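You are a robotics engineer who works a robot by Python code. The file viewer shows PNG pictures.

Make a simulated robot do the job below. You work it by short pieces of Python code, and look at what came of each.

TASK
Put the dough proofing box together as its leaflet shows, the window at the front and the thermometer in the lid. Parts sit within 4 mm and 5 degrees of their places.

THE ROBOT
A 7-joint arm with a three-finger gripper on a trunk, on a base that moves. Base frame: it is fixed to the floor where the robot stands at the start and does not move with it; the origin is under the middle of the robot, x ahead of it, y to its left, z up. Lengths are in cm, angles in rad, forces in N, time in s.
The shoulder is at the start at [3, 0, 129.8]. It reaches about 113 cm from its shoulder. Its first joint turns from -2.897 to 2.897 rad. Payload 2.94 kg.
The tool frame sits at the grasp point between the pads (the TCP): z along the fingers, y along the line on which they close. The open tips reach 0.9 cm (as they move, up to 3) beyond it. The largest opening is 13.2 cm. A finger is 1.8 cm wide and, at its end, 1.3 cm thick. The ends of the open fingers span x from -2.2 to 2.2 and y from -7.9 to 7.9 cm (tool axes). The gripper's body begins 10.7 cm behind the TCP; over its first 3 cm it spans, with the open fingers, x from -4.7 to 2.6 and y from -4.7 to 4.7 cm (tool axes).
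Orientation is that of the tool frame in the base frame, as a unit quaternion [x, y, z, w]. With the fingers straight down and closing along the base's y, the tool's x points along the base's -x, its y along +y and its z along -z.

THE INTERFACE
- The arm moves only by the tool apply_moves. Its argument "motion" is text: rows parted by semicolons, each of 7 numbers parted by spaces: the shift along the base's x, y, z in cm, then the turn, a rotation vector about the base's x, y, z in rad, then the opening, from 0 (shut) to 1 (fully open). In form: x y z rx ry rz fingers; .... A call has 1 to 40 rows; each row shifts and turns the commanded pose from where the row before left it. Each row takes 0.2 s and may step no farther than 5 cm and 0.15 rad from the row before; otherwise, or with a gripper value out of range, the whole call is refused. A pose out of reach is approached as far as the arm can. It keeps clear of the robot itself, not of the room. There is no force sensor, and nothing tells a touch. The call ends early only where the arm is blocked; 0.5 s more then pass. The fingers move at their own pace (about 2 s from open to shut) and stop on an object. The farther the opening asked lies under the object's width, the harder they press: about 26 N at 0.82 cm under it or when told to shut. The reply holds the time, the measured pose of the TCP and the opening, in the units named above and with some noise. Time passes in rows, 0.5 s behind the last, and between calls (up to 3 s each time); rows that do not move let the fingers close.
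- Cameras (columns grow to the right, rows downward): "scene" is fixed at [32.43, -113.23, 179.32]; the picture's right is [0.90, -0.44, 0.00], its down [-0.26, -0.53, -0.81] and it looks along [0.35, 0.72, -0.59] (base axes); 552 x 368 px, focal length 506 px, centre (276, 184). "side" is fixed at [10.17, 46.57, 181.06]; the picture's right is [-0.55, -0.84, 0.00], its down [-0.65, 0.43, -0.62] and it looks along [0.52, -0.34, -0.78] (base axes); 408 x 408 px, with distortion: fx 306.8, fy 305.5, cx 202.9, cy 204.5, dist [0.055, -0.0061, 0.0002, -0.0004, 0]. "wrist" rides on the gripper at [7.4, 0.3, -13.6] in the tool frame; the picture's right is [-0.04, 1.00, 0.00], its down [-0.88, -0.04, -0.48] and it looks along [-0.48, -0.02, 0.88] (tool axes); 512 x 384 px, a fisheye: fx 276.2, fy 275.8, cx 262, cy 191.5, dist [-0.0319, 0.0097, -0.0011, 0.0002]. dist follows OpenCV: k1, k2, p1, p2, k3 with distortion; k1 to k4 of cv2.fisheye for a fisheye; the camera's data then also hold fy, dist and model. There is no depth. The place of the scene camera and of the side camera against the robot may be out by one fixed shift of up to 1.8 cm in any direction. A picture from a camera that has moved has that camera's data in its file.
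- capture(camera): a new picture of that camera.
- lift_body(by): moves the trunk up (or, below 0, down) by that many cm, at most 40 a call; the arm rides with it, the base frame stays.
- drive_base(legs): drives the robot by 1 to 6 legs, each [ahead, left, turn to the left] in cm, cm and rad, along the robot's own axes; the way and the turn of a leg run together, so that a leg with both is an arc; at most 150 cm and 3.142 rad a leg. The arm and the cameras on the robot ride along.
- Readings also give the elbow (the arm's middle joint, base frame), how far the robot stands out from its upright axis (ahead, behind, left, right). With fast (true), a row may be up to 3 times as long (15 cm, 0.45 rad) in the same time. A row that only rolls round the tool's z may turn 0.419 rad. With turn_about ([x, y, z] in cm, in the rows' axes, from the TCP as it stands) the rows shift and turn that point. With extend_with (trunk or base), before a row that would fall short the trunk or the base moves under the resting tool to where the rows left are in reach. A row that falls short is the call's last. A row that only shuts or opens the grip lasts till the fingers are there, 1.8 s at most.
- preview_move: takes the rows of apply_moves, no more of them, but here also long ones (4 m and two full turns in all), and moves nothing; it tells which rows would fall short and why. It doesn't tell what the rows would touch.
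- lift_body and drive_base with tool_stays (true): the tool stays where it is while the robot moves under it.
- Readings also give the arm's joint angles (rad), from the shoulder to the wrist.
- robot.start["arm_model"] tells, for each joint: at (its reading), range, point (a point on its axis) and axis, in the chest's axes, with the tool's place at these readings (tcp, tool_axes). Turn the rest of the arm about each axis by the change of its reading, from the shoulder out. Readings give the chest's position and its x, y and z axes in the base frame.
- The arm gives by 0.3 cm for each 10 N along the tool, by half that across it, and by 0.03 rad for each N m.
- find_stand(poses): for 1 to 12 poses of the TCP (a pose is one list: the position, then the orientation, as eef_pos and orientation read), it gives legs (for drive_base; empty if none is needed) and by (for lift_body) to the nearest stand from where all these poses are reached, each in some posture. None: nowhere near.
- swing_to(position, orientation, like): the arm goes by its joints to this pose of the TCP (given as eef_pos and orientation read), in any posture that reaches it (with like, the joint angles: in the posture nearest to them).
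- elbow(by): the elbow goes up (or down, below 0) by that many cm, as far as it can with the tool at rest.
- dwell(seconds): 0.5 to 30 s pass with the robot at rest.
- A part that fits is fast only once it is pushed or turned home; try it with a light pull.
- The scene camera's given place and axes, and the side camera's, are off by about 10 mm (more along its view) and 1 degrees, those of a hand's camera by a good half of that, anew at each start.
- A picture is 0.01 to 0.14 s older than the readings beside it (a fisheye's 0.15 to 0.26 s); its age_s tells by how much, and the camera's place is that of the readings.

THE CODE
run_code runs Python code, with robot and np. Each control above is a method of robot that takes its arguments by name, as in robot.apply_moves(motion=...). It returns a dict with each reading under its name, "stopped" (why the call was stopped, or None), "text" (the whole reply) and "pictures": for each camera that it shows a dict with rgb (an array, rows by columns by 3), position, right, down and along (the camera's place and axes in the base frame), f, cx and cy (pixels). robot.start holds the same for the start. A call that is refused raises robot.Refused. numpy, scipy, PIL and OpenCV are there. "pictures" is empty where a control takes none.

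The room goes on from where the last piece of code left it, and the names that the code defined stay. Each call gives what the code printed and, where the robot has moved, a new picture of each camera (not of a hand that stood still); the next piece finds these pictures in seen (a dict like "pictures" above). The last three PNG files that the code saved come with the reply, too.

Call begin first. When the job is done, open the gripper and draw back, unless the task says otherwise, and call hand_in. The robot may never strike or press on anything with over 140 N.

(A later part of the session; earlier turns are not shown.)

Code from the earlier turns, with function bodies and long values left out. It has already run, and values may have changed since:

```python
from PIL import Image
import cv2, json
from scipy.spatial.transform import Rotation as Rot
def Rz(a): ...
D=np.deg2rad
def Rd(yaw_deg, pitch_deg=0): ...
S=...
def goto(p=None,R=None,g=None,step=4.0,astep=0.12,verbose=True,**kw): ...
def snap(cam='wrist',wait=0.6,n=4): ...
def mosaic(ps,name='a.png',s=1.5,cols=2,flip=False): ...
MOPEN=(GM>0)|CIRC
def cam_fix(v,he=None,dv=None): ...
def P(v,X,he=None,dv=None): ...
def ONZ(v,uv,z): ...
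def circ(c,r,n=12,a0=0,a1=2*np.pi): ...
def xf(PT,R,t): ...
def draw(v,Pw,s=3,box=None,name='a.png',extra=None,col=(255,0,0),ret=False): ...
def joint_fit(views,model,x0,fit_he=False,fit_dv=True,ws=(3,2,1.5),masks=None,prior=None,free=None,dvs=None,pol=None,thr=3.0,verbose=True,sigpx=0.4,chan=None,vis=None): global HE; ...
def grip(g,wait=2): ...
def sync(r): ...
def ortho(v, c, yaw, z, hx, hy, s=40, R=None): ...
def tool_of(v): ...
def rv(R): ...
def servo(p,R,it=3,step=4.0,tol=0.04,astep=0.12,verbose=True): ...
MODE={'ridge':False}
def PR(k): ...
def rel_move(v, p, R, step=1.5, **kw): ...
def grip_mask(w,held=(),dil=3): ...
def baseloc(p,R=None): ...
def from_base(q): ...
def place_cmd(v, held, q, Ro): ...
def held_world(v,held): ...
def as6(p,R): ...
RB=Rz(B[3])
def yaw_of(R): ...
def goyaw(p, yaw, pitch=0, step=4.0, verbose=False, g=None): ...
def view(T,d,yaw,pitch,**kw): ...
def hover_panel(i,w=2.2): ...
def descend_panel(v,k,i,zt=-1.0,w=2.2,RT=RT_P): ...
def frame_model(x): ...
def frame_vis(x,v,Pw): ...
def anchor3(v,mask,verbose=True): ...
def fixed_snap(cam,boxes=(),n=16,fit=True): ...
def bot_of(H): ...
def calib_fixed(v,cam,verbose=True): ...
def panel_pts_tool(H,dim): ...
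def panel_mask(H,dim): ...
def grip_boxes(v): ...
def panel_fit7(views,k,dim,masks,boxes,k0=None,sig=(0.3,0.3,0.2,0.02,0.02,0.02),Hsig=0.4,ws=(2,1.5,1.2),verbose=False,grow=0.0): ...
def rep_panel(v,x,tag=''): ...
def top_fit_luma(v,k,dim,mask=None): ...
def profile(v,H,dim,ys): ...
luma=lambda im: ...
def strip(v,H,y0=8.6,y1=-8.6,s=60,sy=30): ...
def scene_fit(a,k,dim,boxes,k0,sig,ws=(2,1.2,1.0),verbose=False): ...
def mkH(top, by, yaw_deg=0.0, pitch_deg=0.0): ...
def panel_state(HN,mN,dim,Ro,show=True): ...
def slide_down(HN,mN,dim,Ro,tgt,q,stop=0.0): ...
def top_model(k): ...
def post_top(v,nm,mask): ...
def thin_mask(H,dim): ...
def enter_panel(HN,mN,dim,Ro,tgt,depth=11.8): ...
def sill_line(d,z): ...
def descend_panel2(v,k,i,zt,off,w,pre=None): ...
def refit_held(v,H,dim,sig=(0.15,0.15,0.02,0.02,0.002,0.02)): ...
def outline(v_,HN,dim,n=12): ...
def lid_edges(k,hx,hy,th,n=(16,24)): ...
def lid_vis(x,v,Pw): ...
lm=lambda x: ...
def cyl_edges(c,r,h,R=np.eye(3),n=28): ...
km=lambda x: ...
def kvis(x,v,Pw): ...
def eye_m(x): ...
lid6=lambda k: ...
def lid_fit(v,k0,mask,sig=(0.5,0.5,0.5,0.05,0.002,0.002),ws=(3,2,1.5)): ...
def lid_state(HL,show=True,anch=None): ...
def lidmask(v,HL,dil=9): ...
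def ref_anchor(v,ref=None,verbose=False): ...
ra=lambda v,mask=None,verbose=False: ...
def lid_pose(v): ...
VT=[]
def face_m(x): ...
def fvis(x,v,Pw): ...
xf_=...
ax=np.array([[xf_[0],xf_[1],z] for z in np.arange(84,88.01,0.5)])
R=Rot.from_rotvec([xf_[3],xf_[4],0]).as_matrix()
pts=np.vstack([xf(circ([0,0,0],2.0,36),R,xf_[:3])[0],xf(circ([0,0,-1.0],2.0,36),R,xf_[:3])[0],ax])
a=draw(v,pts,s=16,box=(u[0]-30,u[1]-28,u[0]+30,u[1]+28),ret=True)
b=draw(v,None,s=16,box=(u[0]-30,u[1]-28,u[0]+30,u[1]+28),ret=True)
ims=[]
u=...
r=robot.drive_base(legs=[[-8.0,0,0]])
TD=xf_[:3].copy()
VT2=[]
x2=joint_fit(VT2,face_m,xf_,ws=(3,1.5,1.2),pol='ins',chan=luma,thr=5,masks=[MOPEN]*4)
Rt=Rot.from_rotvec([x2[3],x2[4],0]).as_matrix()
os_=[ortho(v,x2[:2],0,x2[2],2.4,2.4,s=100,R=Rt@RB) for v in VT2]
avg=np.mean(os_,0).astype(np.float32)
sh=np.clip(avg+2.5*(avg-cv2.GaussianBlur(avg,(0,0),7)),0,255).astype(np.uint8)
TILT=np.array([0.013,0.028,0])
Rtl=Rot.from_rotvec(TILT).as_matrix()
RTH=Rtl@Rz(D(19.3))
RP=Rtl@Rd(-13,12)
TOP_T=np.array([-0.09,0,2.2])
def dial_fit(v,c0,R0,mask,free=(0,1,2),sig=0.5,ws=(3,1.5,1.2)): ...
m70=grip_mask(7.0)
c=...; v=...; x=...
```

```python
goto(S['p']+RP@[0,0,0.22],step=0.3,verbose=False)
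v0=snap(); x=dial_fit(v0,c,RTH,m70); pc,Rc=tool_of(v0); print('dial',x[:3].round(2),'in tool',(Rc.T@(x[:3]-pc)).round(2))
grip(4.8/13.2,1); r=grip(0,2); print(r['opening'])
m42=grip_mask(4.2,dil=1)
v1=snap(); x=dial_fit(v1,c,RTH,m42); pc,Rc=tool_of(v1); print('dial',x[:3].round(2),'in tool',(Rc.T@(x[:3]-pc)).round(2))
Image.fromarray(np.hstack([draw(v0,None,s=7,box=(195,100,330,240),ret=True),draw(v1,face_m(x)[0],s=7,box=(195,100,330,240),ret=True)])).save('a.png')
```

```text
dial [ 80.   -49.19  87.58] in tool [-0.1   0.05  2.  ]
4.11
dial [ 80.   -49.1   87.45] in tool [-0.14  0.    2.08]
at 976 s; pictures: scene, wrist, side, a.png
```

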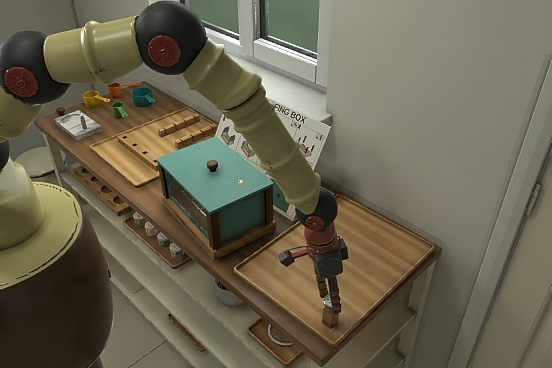

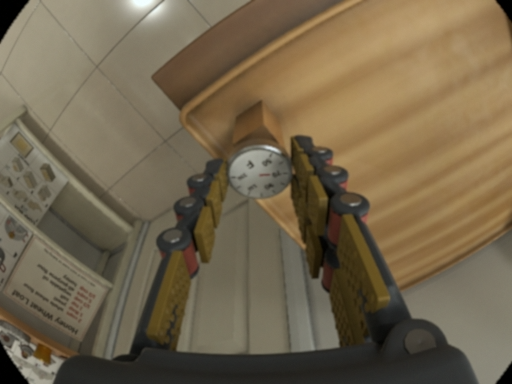

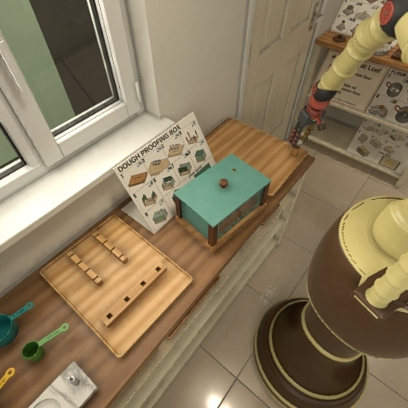

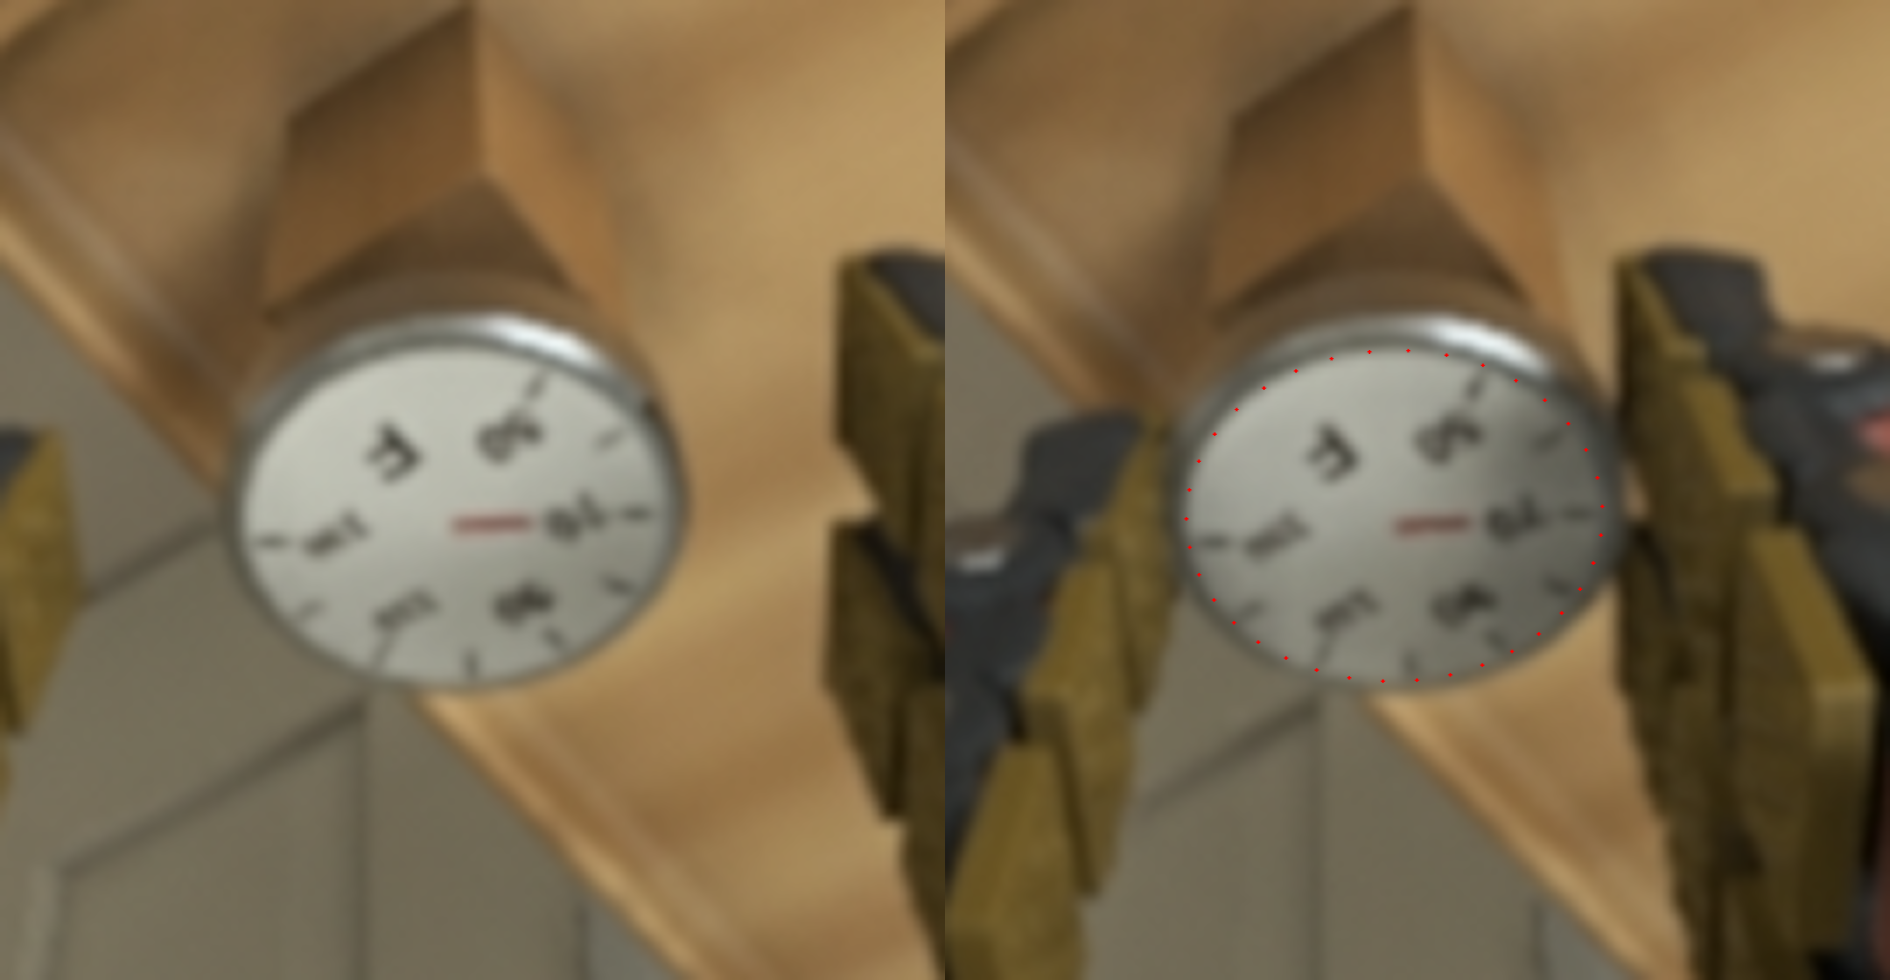

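```python
ims=[v1]
for dz in (1.5,1.5,1.5,2.5):
    goto(S['p']+Rtl@[0,0,dz],step=0.3,verbose=False); ims.append(snap()); print(ims[-1]['read']['eef_pos'],ims[-1]['read']['opening'])
sc=fixed_snap('scene')
mosaic([draw(v,None,s=6,box=(210,85,310,210),ret=True) for v in ims]+[cv2.resize(draw(sc,None,s=10,box=(302,262,362,337),ret=True),(600,750))],s=1,cols=3)
```

```text
[79.53, -49.0, 91.03] 4.11
[79.59, -49.08, 92.41] 4.11
[79.62, -48.77, 94.01] 4.11
[79.61, -48.97, 96.45] 4.11
at 985 s; pictures: scene, wrist, side, a.png
```

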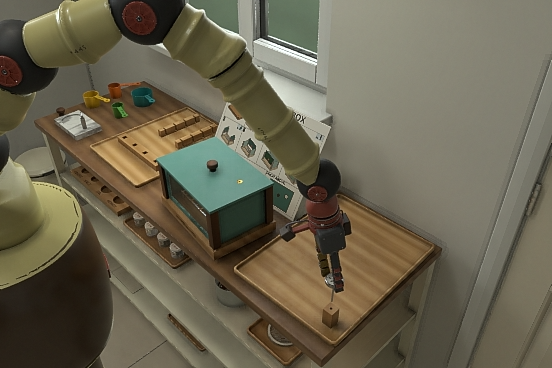

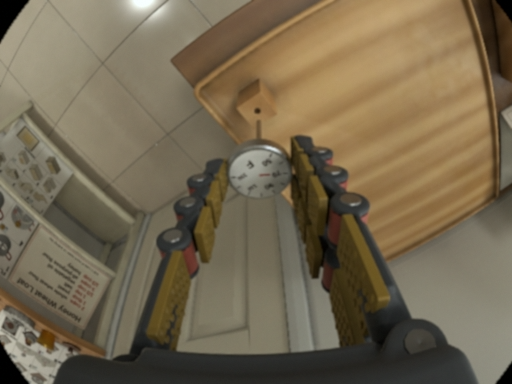

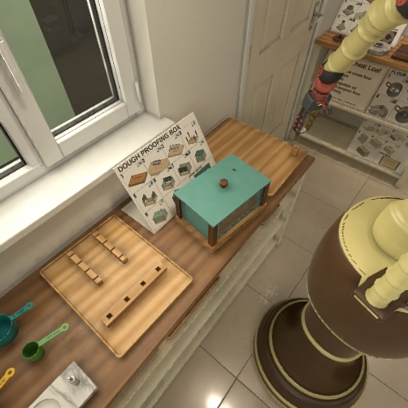

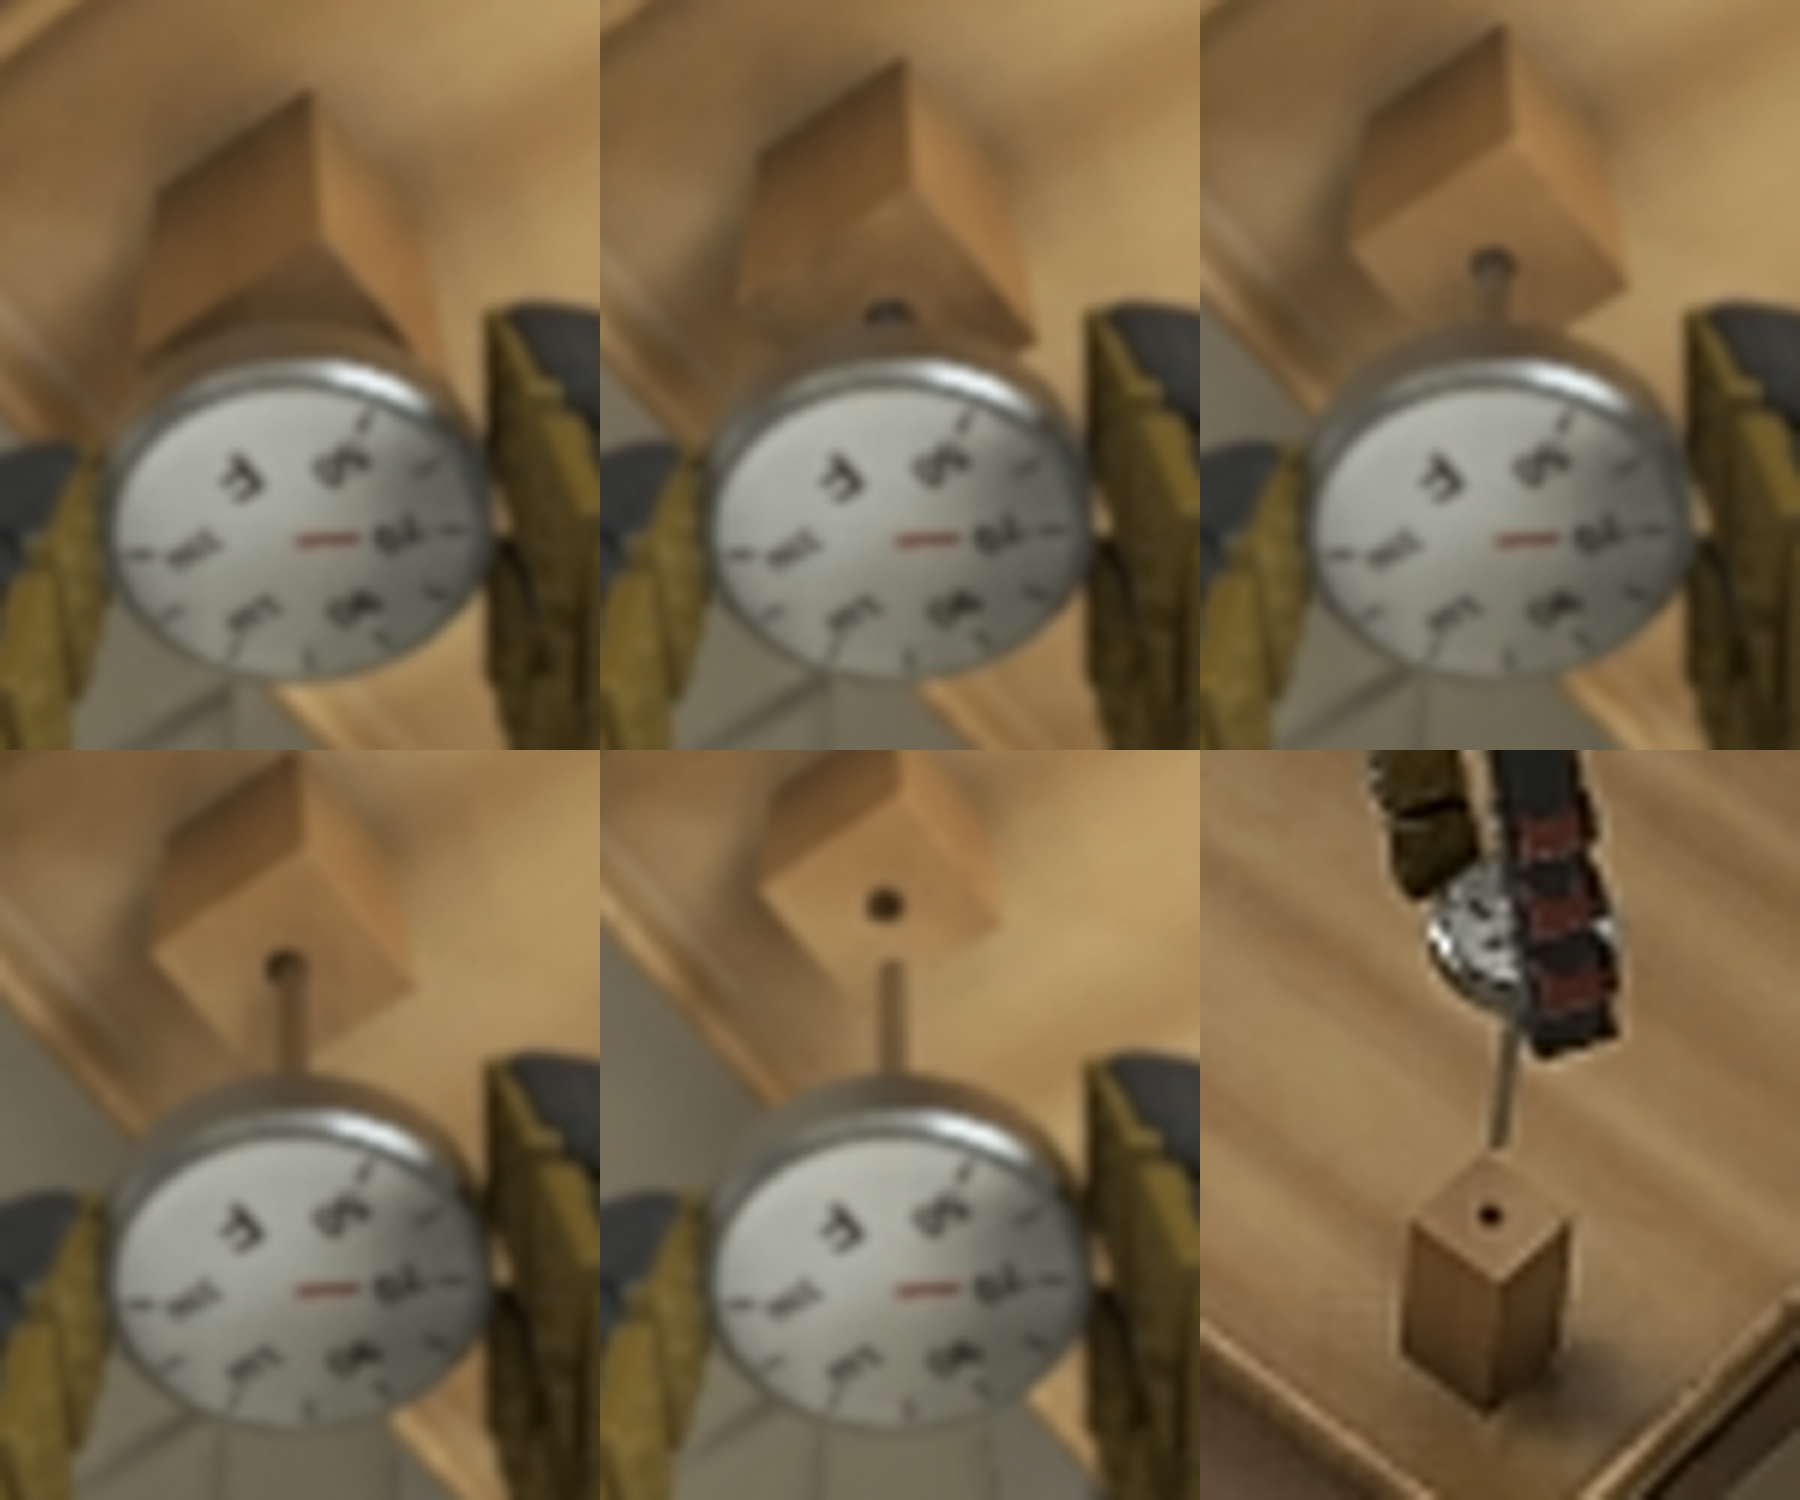

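```python
v=ims[-1]
def dark_centroid(v,u0,r=4,chan=luma):
    g=chan(v['img']); u=np.array(u0,float)
    for _ in range(4):
        x0,y0=int(round(u[0])),int(round(u[1])); ys,xs=np.mgrid[y0-r-2:y0+r+3,x0-r-2:x0+r+3]; p=g[ys,xs]; d=np.hypot(xs-u[0],ys-u[1])
        bg=np.median(p[(d>r-0.8)&(d<r+0.8)]); w=np.clip(bg-p-0.2*(bg-p[d<r].min()),0,None)*(d<r); u=np.array([(w*xs).sum(),(w*ys).sum()])/w.sum()
    return u
uh=dark_centroid(v,(257,110.5),5); print(uh)
us=dark_centroid(sc,(330.5,308),2); print(us)
Hb=ONZ(v,uh[None],84.42)[0]; print('block hole',Hb,'scene pred',P(sc,Hb[None]))
g=luma(v['img']); np.set_printoptions(linewidth=200)
print(np.round(g[114:140,252:266]).astype(int))
pc,Rc=tool_of(v); top=pc+Rc@[-0.12,0,2.05]; ax=Rc@[np.sin(D(12)),0,np.cos(D(12))]
for L in (7,7.3,7.6,7.9): print(L,(top+L*ax).round(2),P(v,(top+L*ax)[None]).round(2),(P(sc,(top+L*ax)[None])+us-P(sc,Hb[None])).round(2))
gs=luma(sc['img']); print(np.round(gs[288:305,327:338]).astype(int))
```

```text
[257.128 110.373]
[330.511 308.1  ]
block hole [ 79.926 -48.827  84.42 ] scene pred [[331.206 307.936]]
[[139 139 136 130 125 121 122 126 131 133 134 134 133 132]
 [138 138 138 138 136 135 134 134 134 134 135 136 136 135]
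 [137 136 136 135 136 136 137 136 134 133 135 136 136 136]
 [136 134 133 134 135 136 137 137 136 135 136 136 136 136]
 [135 133 133 134 135 135 135 135 136 136 137 137 136 136]
 [133 132 133 133 131 125 122 124 129 135 138 138 136 136]
 [132 131 133 131 121 108 101 106 118 131 138 139 137 136]
 [131 131 131 126 112  95  89  95 111 127 138 140 139 138]
 [130 130 129 123 109  92  88  95 110 127 138 141 141 140]
 [129 128 127 121 107  91  89  96 110 127 138 141 141 141]
 [127 126 126 120 106  92  89  96 109 125 138 142 140 141]
 [126 125 125 120 105  92  89  96 109 125 139 142 141 141]
 [123 124 124 118 105  91  89  95 108 125 139 143 142 142]
 [121 121 122 117 105  91  89  95 108 125 139 143 142 142]
 [121 120 122 119 105  91  89  95 108 125 139 142 142 142]
 [123 124 125 120 106  92  89  95 108 124 139 143 142 143]
 [124 127 128 122 107  92  88  95 107 125 139 144 144 144]
 [124 128 127 121 106  91  87  93 105 124 141 145 145 144]
 [125 127 128 121 105  90  86  92 105 123 140 145 144 144]
 [125 127 128 122 106  90  86  92 104 123 141 145 144 144]
 [126 128 128 122 105  90  86  91 103 122 140 145 144 144]
 [124 127 128 121 105  90  86  90 102 122 139 145 144 142]
 [123 127 127 120 105  89  86  90 102 121 139 144 143 142]
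 [122 125 125 118 104  89  85  90  99 117 136 141 140 139]
 [116 116 114 109  97  85  82  84  91 104 119 123 125 127]
 [104 100  96  93  86  79  77  76  79  85  92  96  99 105]]
7 [ 79.95 -48.87  87.47] [[257.48 124.27]] [[331.48 299.53]]
7.3 [ 79.94 -48.86  87.17] [[257.44 122.7 ]] [[331.36 300.39]]
7.6 [ 79.93 -48.86  86.87] [[257.41 121.16]] [[331.24 301.24]]
7.9 [ 79.92 -48.85  86.57] [[257.37 119.66]] [[331.12 302.09]]
[[124 133 138 129 109  79  64  47  42  46  53]
 [118 123 128 135 144 104  67  42  37  26  28]
 [112 116 120 123 135  82  68  72  33  27  27]
 [113 112 116 120 132  76  70 118  33  15  19]
 [111 112 110 113 125  69  81 149  83  26  52]
 [113 112 111 111 114  69  81 133 141 133 153]
 [116 114 112 112 103  71  92 121 127 133 137]
 [119 116 114 114 103  70  94 113 115 123 129]
 [120 118 116 117  94  69 105 112 110 116 120]
 [124 119 119 122  95  69 112 113 114 115 116]
 [129 124 120 125  84  69 119 116 117 113 114]
 [129 127 125 129  78  70 124 116 116 115 115]
 [131 128 129 130  75  77 126 117 117 117 115]
 [131 131 131 126  73  97 125 119 117 119 118]
 [131 132 127 115 127 136 125 121 122 122 119]
 [132 126 104 102 105 121 127 126 125 123 121]
 [122 105 108 107 111 111 117 124 129 127 125]]
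at 985 s; pictures: none, as the robot has not moved
```

```python
TOPT=np.array([-0.12,0,2.05]); TIP=np.array([1.44,0.04,9.39])
zt=(TOPT-TIP)/np.linalg.norm(TOPT-TIP); xt=RP.T@RTH[:,0]; xt-=zt*(xt@zt); xt/=np.linalg.norm(xt)
HT=(TIP,np.c_[xt,np.cross(zt,xt),zt])
p,R=place_cmd(None,HT,[2.98,-9.0,13.7+3],RB); print(p,yaw_of(R))
goto(S['p']+[0,0,15],step=3); goto([p[0],p[1],111.5],R,step=3); servo(p,R,it=2,step=1)
v=snap()
m41=grip_mask(4.1,held=[np.vstack([xf(circ([0,0,z],2.2,16),HT[1],TOPT)[0] for z in (0,-1.1)])])
kk=lid_fit(v,as6(from_base([0,0,13.6]),RB),m41,sig=(0.3,0.3,0.3,0.01,0.002,0.002)); print('lid',baseloc(kk[:3]).round(2),np.rad2deg(RB.T@rv(PR(kk)@RB.T)).round(2))
Pw,_=lid6(kk); draw(v,Pw[lid_vis(kk,v,Pw)],s=3)
draw(v,np.vstack([circ(from_base([2.98,-9,13.7]),0.8,12)[0],held_world(v,HT)[0]]),s=14,box=(225,85,290,150),name='b.png')
```

```text
[ 74.16   -8.12  108.676] -22.170577548505996
t 987.1 pos [ 79.43 -49.31 111.69] err [-0.278 -0.185  0.291] rot err deg [ 0.01 -0.16 -0.19] open 4.11 q [0.482, 0.501, 0.253, 1.545, 0.091, 0.667, -0.307]
t 991.1 pos [ 74.12  -7.89 111.76] err [-0.04  0.23  0.26] rot err deg [-0.01  0.25  0.29] open 4.11 q [-0.26, 0.253, 0.387, 1.808, -0.251, 0.543, 0.855]
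servo at [ 74.349  -8.296 108.734] err [ 0.189 -0.176  0.058] [ 0.34  0.12 -0.26] eef [74.15, -8.2, 108.66] q [-0.251, 0.286, 0.419, 1.801, -0.272, 0.48, 0.881]
lid [ 0.13  0.02 13.82] [ 0.01  0.04 -0.05]
at 995 s; pictures: scene, wrist, side, a.png, b.png
```

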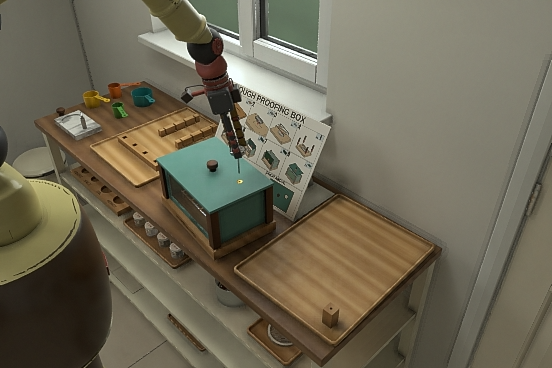

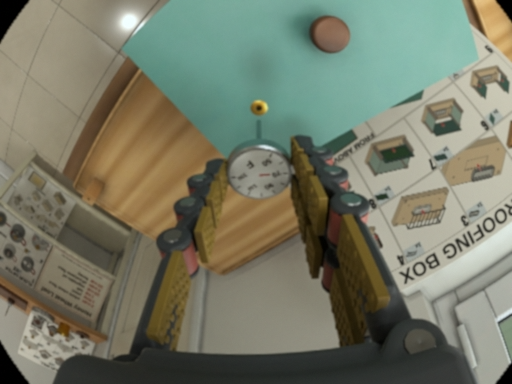

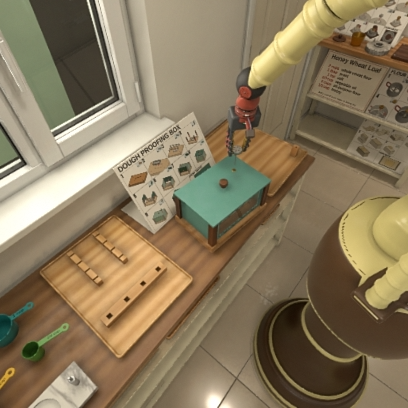

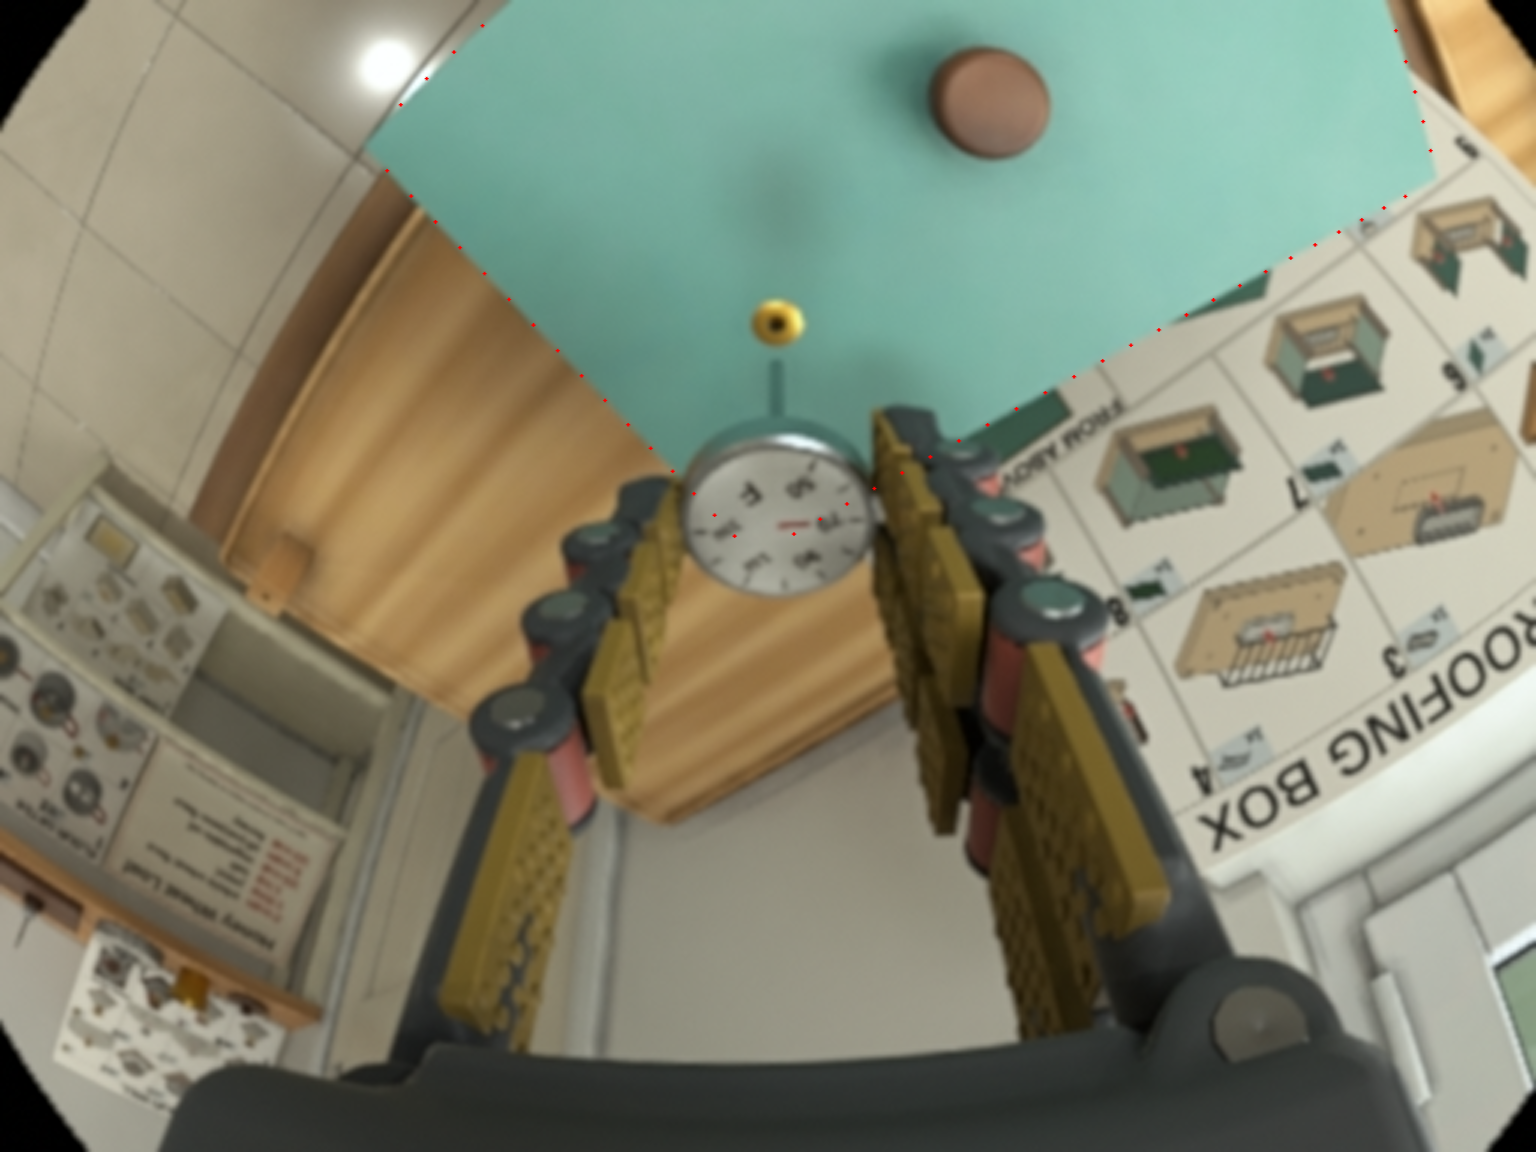

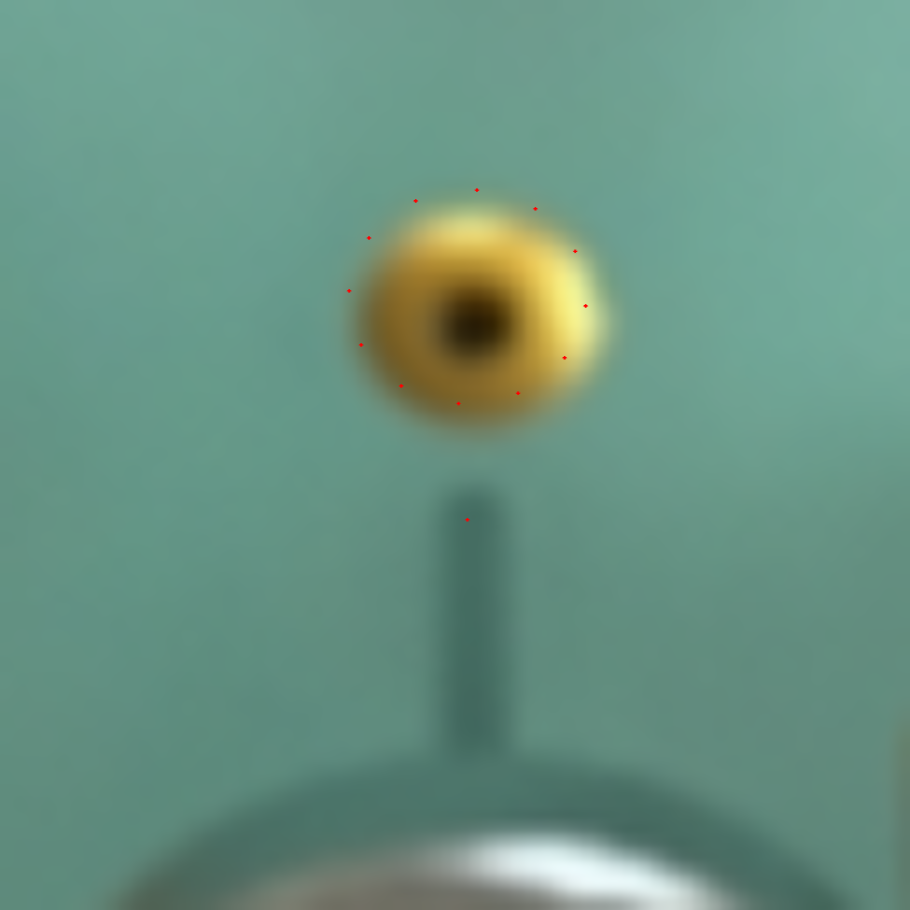

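```python
def stem_cols(v,rows,c0=258):
    g=luma(v['img']); out=[]
    for r_ in rows:
        p=g[r_,c0-6:c0+7]; xs=np.arange(c0-6,c0+7); bg=np.interp(xs,[xs[1],xs[-2]],[p[:3].mean(),p[-3:].mean()]); w=np.clip(1-p/bg,0,None); out.append((r_,(w*xs).sum()/w.sum(),w.sum()))
    return np.array(out)
s=stem_cols(v,range(117,137)); print(s.round(2).T)
print(P(v,np.array([held_world(v,HT)[0]+held_world(v,HT)[1]@[0,0,z] for z in (0,1,2)])))
ZE=from_base([0,0,13.72])[2]
yel=lambda im:im[...,0]-im[...,2]
def eye_pos(v,guess,excl=True):
    u0=P(v,guess[None])[0]; uc=dark_centroid(v,u0,4)
    x=np.r_[ONZ(v,uc[None],ZE)[0],0.8]
    m=m41.copy()
    if excl: m[118:145,253:264]=True
    x=joint_fit([v],eye_m,x,fit_dv=False,ws=(2,1.5),pol='ins',chan=lambda im:(im[...,1]+im[...,2]-2*im[...,0])/(im.sum(-1)+10)*200,thr=1.0,masks=[m],free=[0,1,3],verbose=False)
    return ONZ(v,uc[None],ZE)[0],x
E=from_base([3.05,-9.0,13.72]); e1,e2=eye_pos(v,E); print(baseloc(e1),baseloc(e2[:3]),e2[3])
```

```text
[[117.   118.   119.   120.   121.   122.   123.   124.   125.   126.   127.   128.   129.   130.   131.   132.   133.   134.   135.   136.  ]
 [258.01 258.16 258.17 258.26 258.21 258.18 258.15 258.17 258.19 258.15 258.17 258.2  258.2  258.2  258.24 258.23 258.23 258.25 258.25 258.27]
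 [  0.11   0.13   0.36   0.8    1.07   1.15   1.13   1.1    1.07   1.08   1.09   1.12   1.14   1.13   1.13   1.16   1.22   1.24   1.28   1.32]]
[[257.89  121.622]
 [257.965 126.93 ]
 [258.047 132.673]]
[ 3.169 -9.087 13.72 ] [ 3.151 -8.972 13.72 ] 0.7873907917224608
at 995 s; pictures: none, as the robot has not moved
```

```python
TIP=np.array([1.44,0.06,9.39]); HT=(TIP,HT[1])
chrom=lambda im:(im[...,1]+im[...,2]-2*im[...,0])/(im.sum(-1)+10)*200
def eye_pos(v,guess):
    m=m41.copy(); m[118:145,254:263]=True
    x=np.r_[guess[:2],ZE,0.79]
    x=joint_fit([v],eye_m,x,fit_dv=False,ws=(4,2,1.5),pol='ins',chan=chrom,thr=1.0,masks=[m],free=[0,1],verbose=False)
    y=np.r_[x[:3],0.26]
    try: y=joint_fit([v],eye_m,y,fit_dv=False,ws=(1.5,1.2),pol='ins',chan=lambda im:60*np.log(im[...,0]+15),thr=1.0,masks=[m],free=[0,1],verbose=False)
    except Exception: pass
    return x[:3],y[:3]
def tip_state(guess,show=True):
    v=snap(n=6); a,b=eye_pos(v,guess); t,R=held_world(v,HT); pc,Rc=tool_of(v); Ry_=Rz(D(-22.2))
    ea=Ry_.T@(t-a); eb=Ry_.T@(t-b)
    if show: print(' tip-ring',ea.round(3),'tip-dark',eb[:2].round(3),'ang',np.rad2deg(RB.T@rv(R@RB.T)).round(2),'eye',baseloc(a)[:2].round(2),'cmd z',round(S['p'][2],2),'eef z',v['read']['eef_pos'][2])
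    return v,a,b,t,R
v,a,b,t,R=tip_state(E)
for h_ in (1.5,0.8,0.8):
    goto(S['p']+((a+b)/2+[0,0,h_]-t),step=0.4,verbose=False); v,a,b,t,R=tip_state(a)
sc=fixed_snap('scene')
us=P(sc,a[None])[0].astype(int)
Image.fromarray(np.hstack([draw(v,np.vstack([circ(a,0.79,12)[0],circ(b,0.26,8)[0],t]),s=16,box=(230,92,286,148),ret=True),draw(sc,None,s=28,box=(us[0]-16,us[1]-22,us[0]+16,us[1]+10),ret=True)])).save('a.png')
```

```text
tip-ring [ 0.085 -0.141  3.025] tip-dark [ 0.055 -0.047] ang [ 0.36  0.06 -0.27] eye [ 3.15 -8.98] cmd z 108.37 eef z 108.65
 tip-ring [ 0.08  -0.071  1.35 ] tip-dark [0.004 0.006] ang [ 0.24  0.11 -0.18] eye [ 3.13 -8.98] cmd z 106.85 eef z 107.0
 tip-ring [0.044 0.029 0.687] tip-dark [-0.088  0.091] ang [ 0.3   0.03 -0.22] eye [ 3.17 -8.95] cmd z 106.3 eef z 106.45
 tip-ring [ 0.078 -0.009  0.88 ] tip-dark [-0.086  0.083] ang [ 0.28  0.02 -0.15] eye [ 3.1  -8.87] cmd z 106.41 eef z 106.62
at 999 s; pictures: scene, wrist, side, a.png
```

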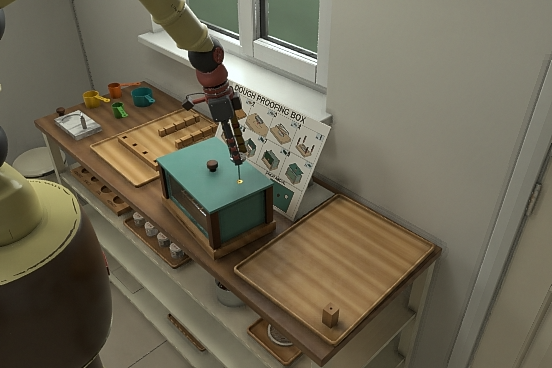

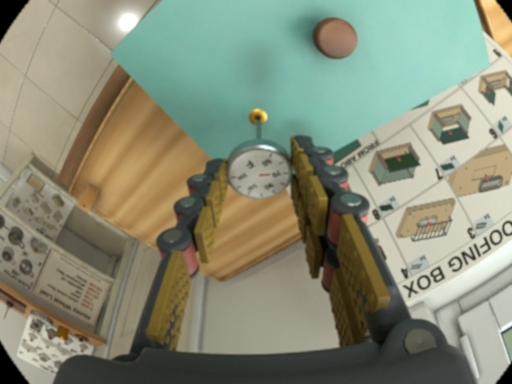

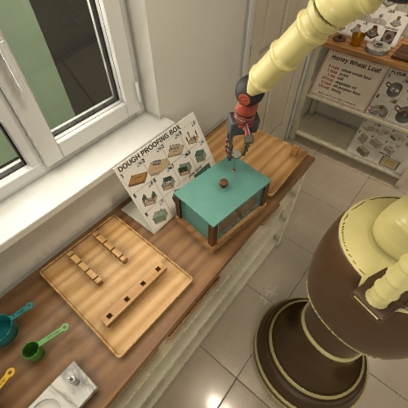

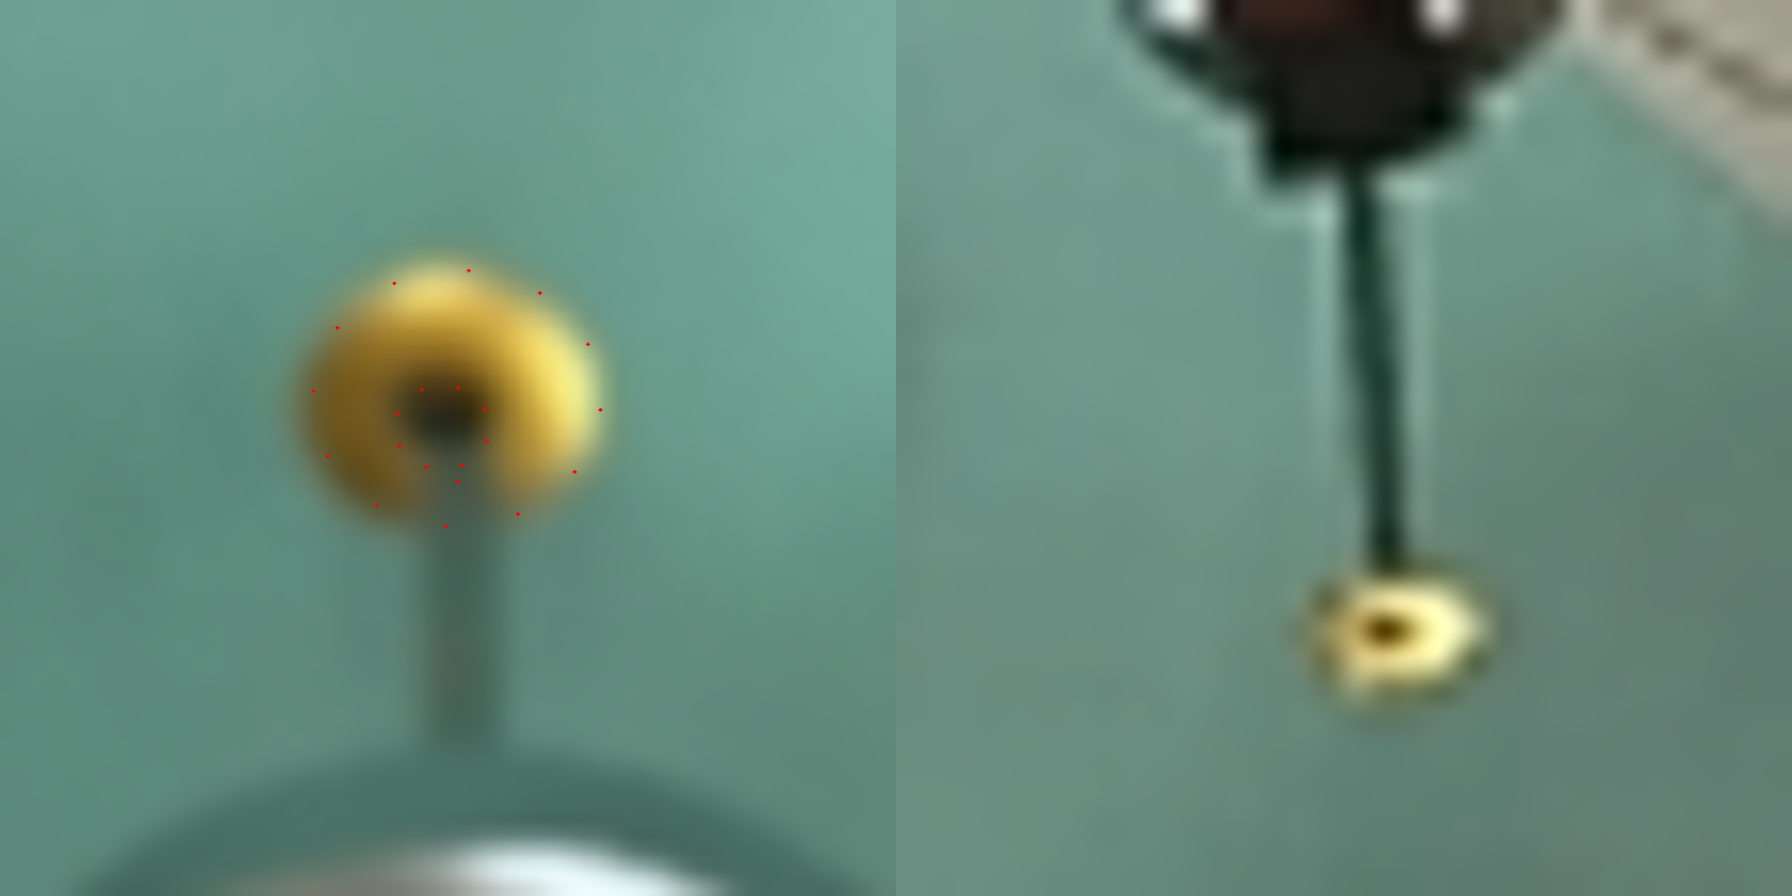

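```python
Ry_=Rz(D(-22.2)); tgt=np.array([0.06,-0.04]); off0=S['p'][2]-t[2]; log=[]; waits=0
for it in range(16):
    err=(Ry_.T@(t-a))[:2]-tgt; hgt=t[2]-a[2]
    e=np.clip(-err*0.6,-.06,.06); dz=-0.15
    if 0.0<hgt<0.3 and np.abs(err).max()>0.05 and waits<3: dz=0; waits+=1
    goto(S['p']+Ry_@[e[0],e[1],dz],step=0.1,verbose=False); v,a,b,t,R=tip_state(a); log.append(v)
    lag=off0-(S['p'][2]-t[2])
    if lag>0.3: print('lag',lag); break
    if t[2]-a[2]<-0.8: break
sc=fixed_snap('scene')
mosaic([draw(w,None,s=9,box=(235,100,281,150),ret=True) for w in log[-8:]],'b.png',s=1,cols=4)
Image.fromarray(np.hstack([draw(v,np.vstack([circ(a,0.79,12)[0],t]),s=16,box=(230,102,286,158),ret=True),draw(sc,None,s=28,box=(us[0]-16,us[1]-22,us[0]+16,us[1]+10),ret=True)])).save('a.png')
```

```text
tip-ring [ 0.082 -0.119  0.814] tip-dark [-0.117 -0.063] ang [ 0.24  0.02 -0.21] eye [ 3.11 -8.87] cmd z 106.26 eef z 106.49
 tip-ring [ 0.025 -0.02   0.565] tip-dark [-0.085  0.051] ang [ 0.18 -0.01 -0.16] eye [ 3.07 -8.94] cmd z 106.11 eef z 106.36
 tip-ring [ 0.079 -0.1    0.406] tip-dark [-0.014 -0.019] ang [ 0.29  0.04 -0.18] eye [ 2.96 -8.79] cmd z 105.96 eef z 106.11
 tip-ring [0.02  0.079 0.342] tip-dark [-0.022  0.144] ang [ 0.44  0.03 -0.22] eye [ 3.16 -8.83] cmd z 105.81 eef z 106.01
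 tip-ring [0.08  0.    0.165] tip-dark [0.08 0.  ] ang [ 0.19  0.11 -0.31] eye [ 3.06 -9.09] cmd z 105.66 eef z 105.87
 tip-ring [ 0.168 -0.113 -0.092] tip-dark [ 0.168 -0.113] ang [ 0.37  0.11 -0.19] eye [ 3.06 -8.96] cmd z 105.51 eef z 105.65
 tip-ring [-0.037 -0.092 -0.134] tip-dark [-0.037 -0.092] ang [ 0.25  0.06 -0.26] eye [ 3.02 -8.95] cmd z 105.36 eef z 105.53
 tip-ring [ 0.009 -0.11  -0.469] tip-dark [ 0.009 -0.11 ] ang [ 0.28  0.08 -0.15] eye [ 3.11 -8.92] cmd z 105.21 eef z 105.28
 tip-ring [ 0.079 -0.048 -0.6  ] tip-dark [ 0.079 -0.048] ang [ 0.32  0.12 -0.22] eye [ 2.99 -8.82] cmd z 105.06 eef z 105.15
 tip-ring [ 0.056  0.021 -0.7  ] tip-dark [0.056 0.021] ang [ 0.1   0.14 -0.28] eye [ 3.15 -8.93] cmd z 104.91 eef z 105.03
 tip-ring [ 0.094  0.026 -0.936] tip-dark [0.094 0.026] ang [ 0.25  0.15 -0.25] eye [ 3.19 -8.88] cmd z 104.76 eef z 104.93
at 1014 s; pictures: scene, wrist, side, b.png, a.png
```

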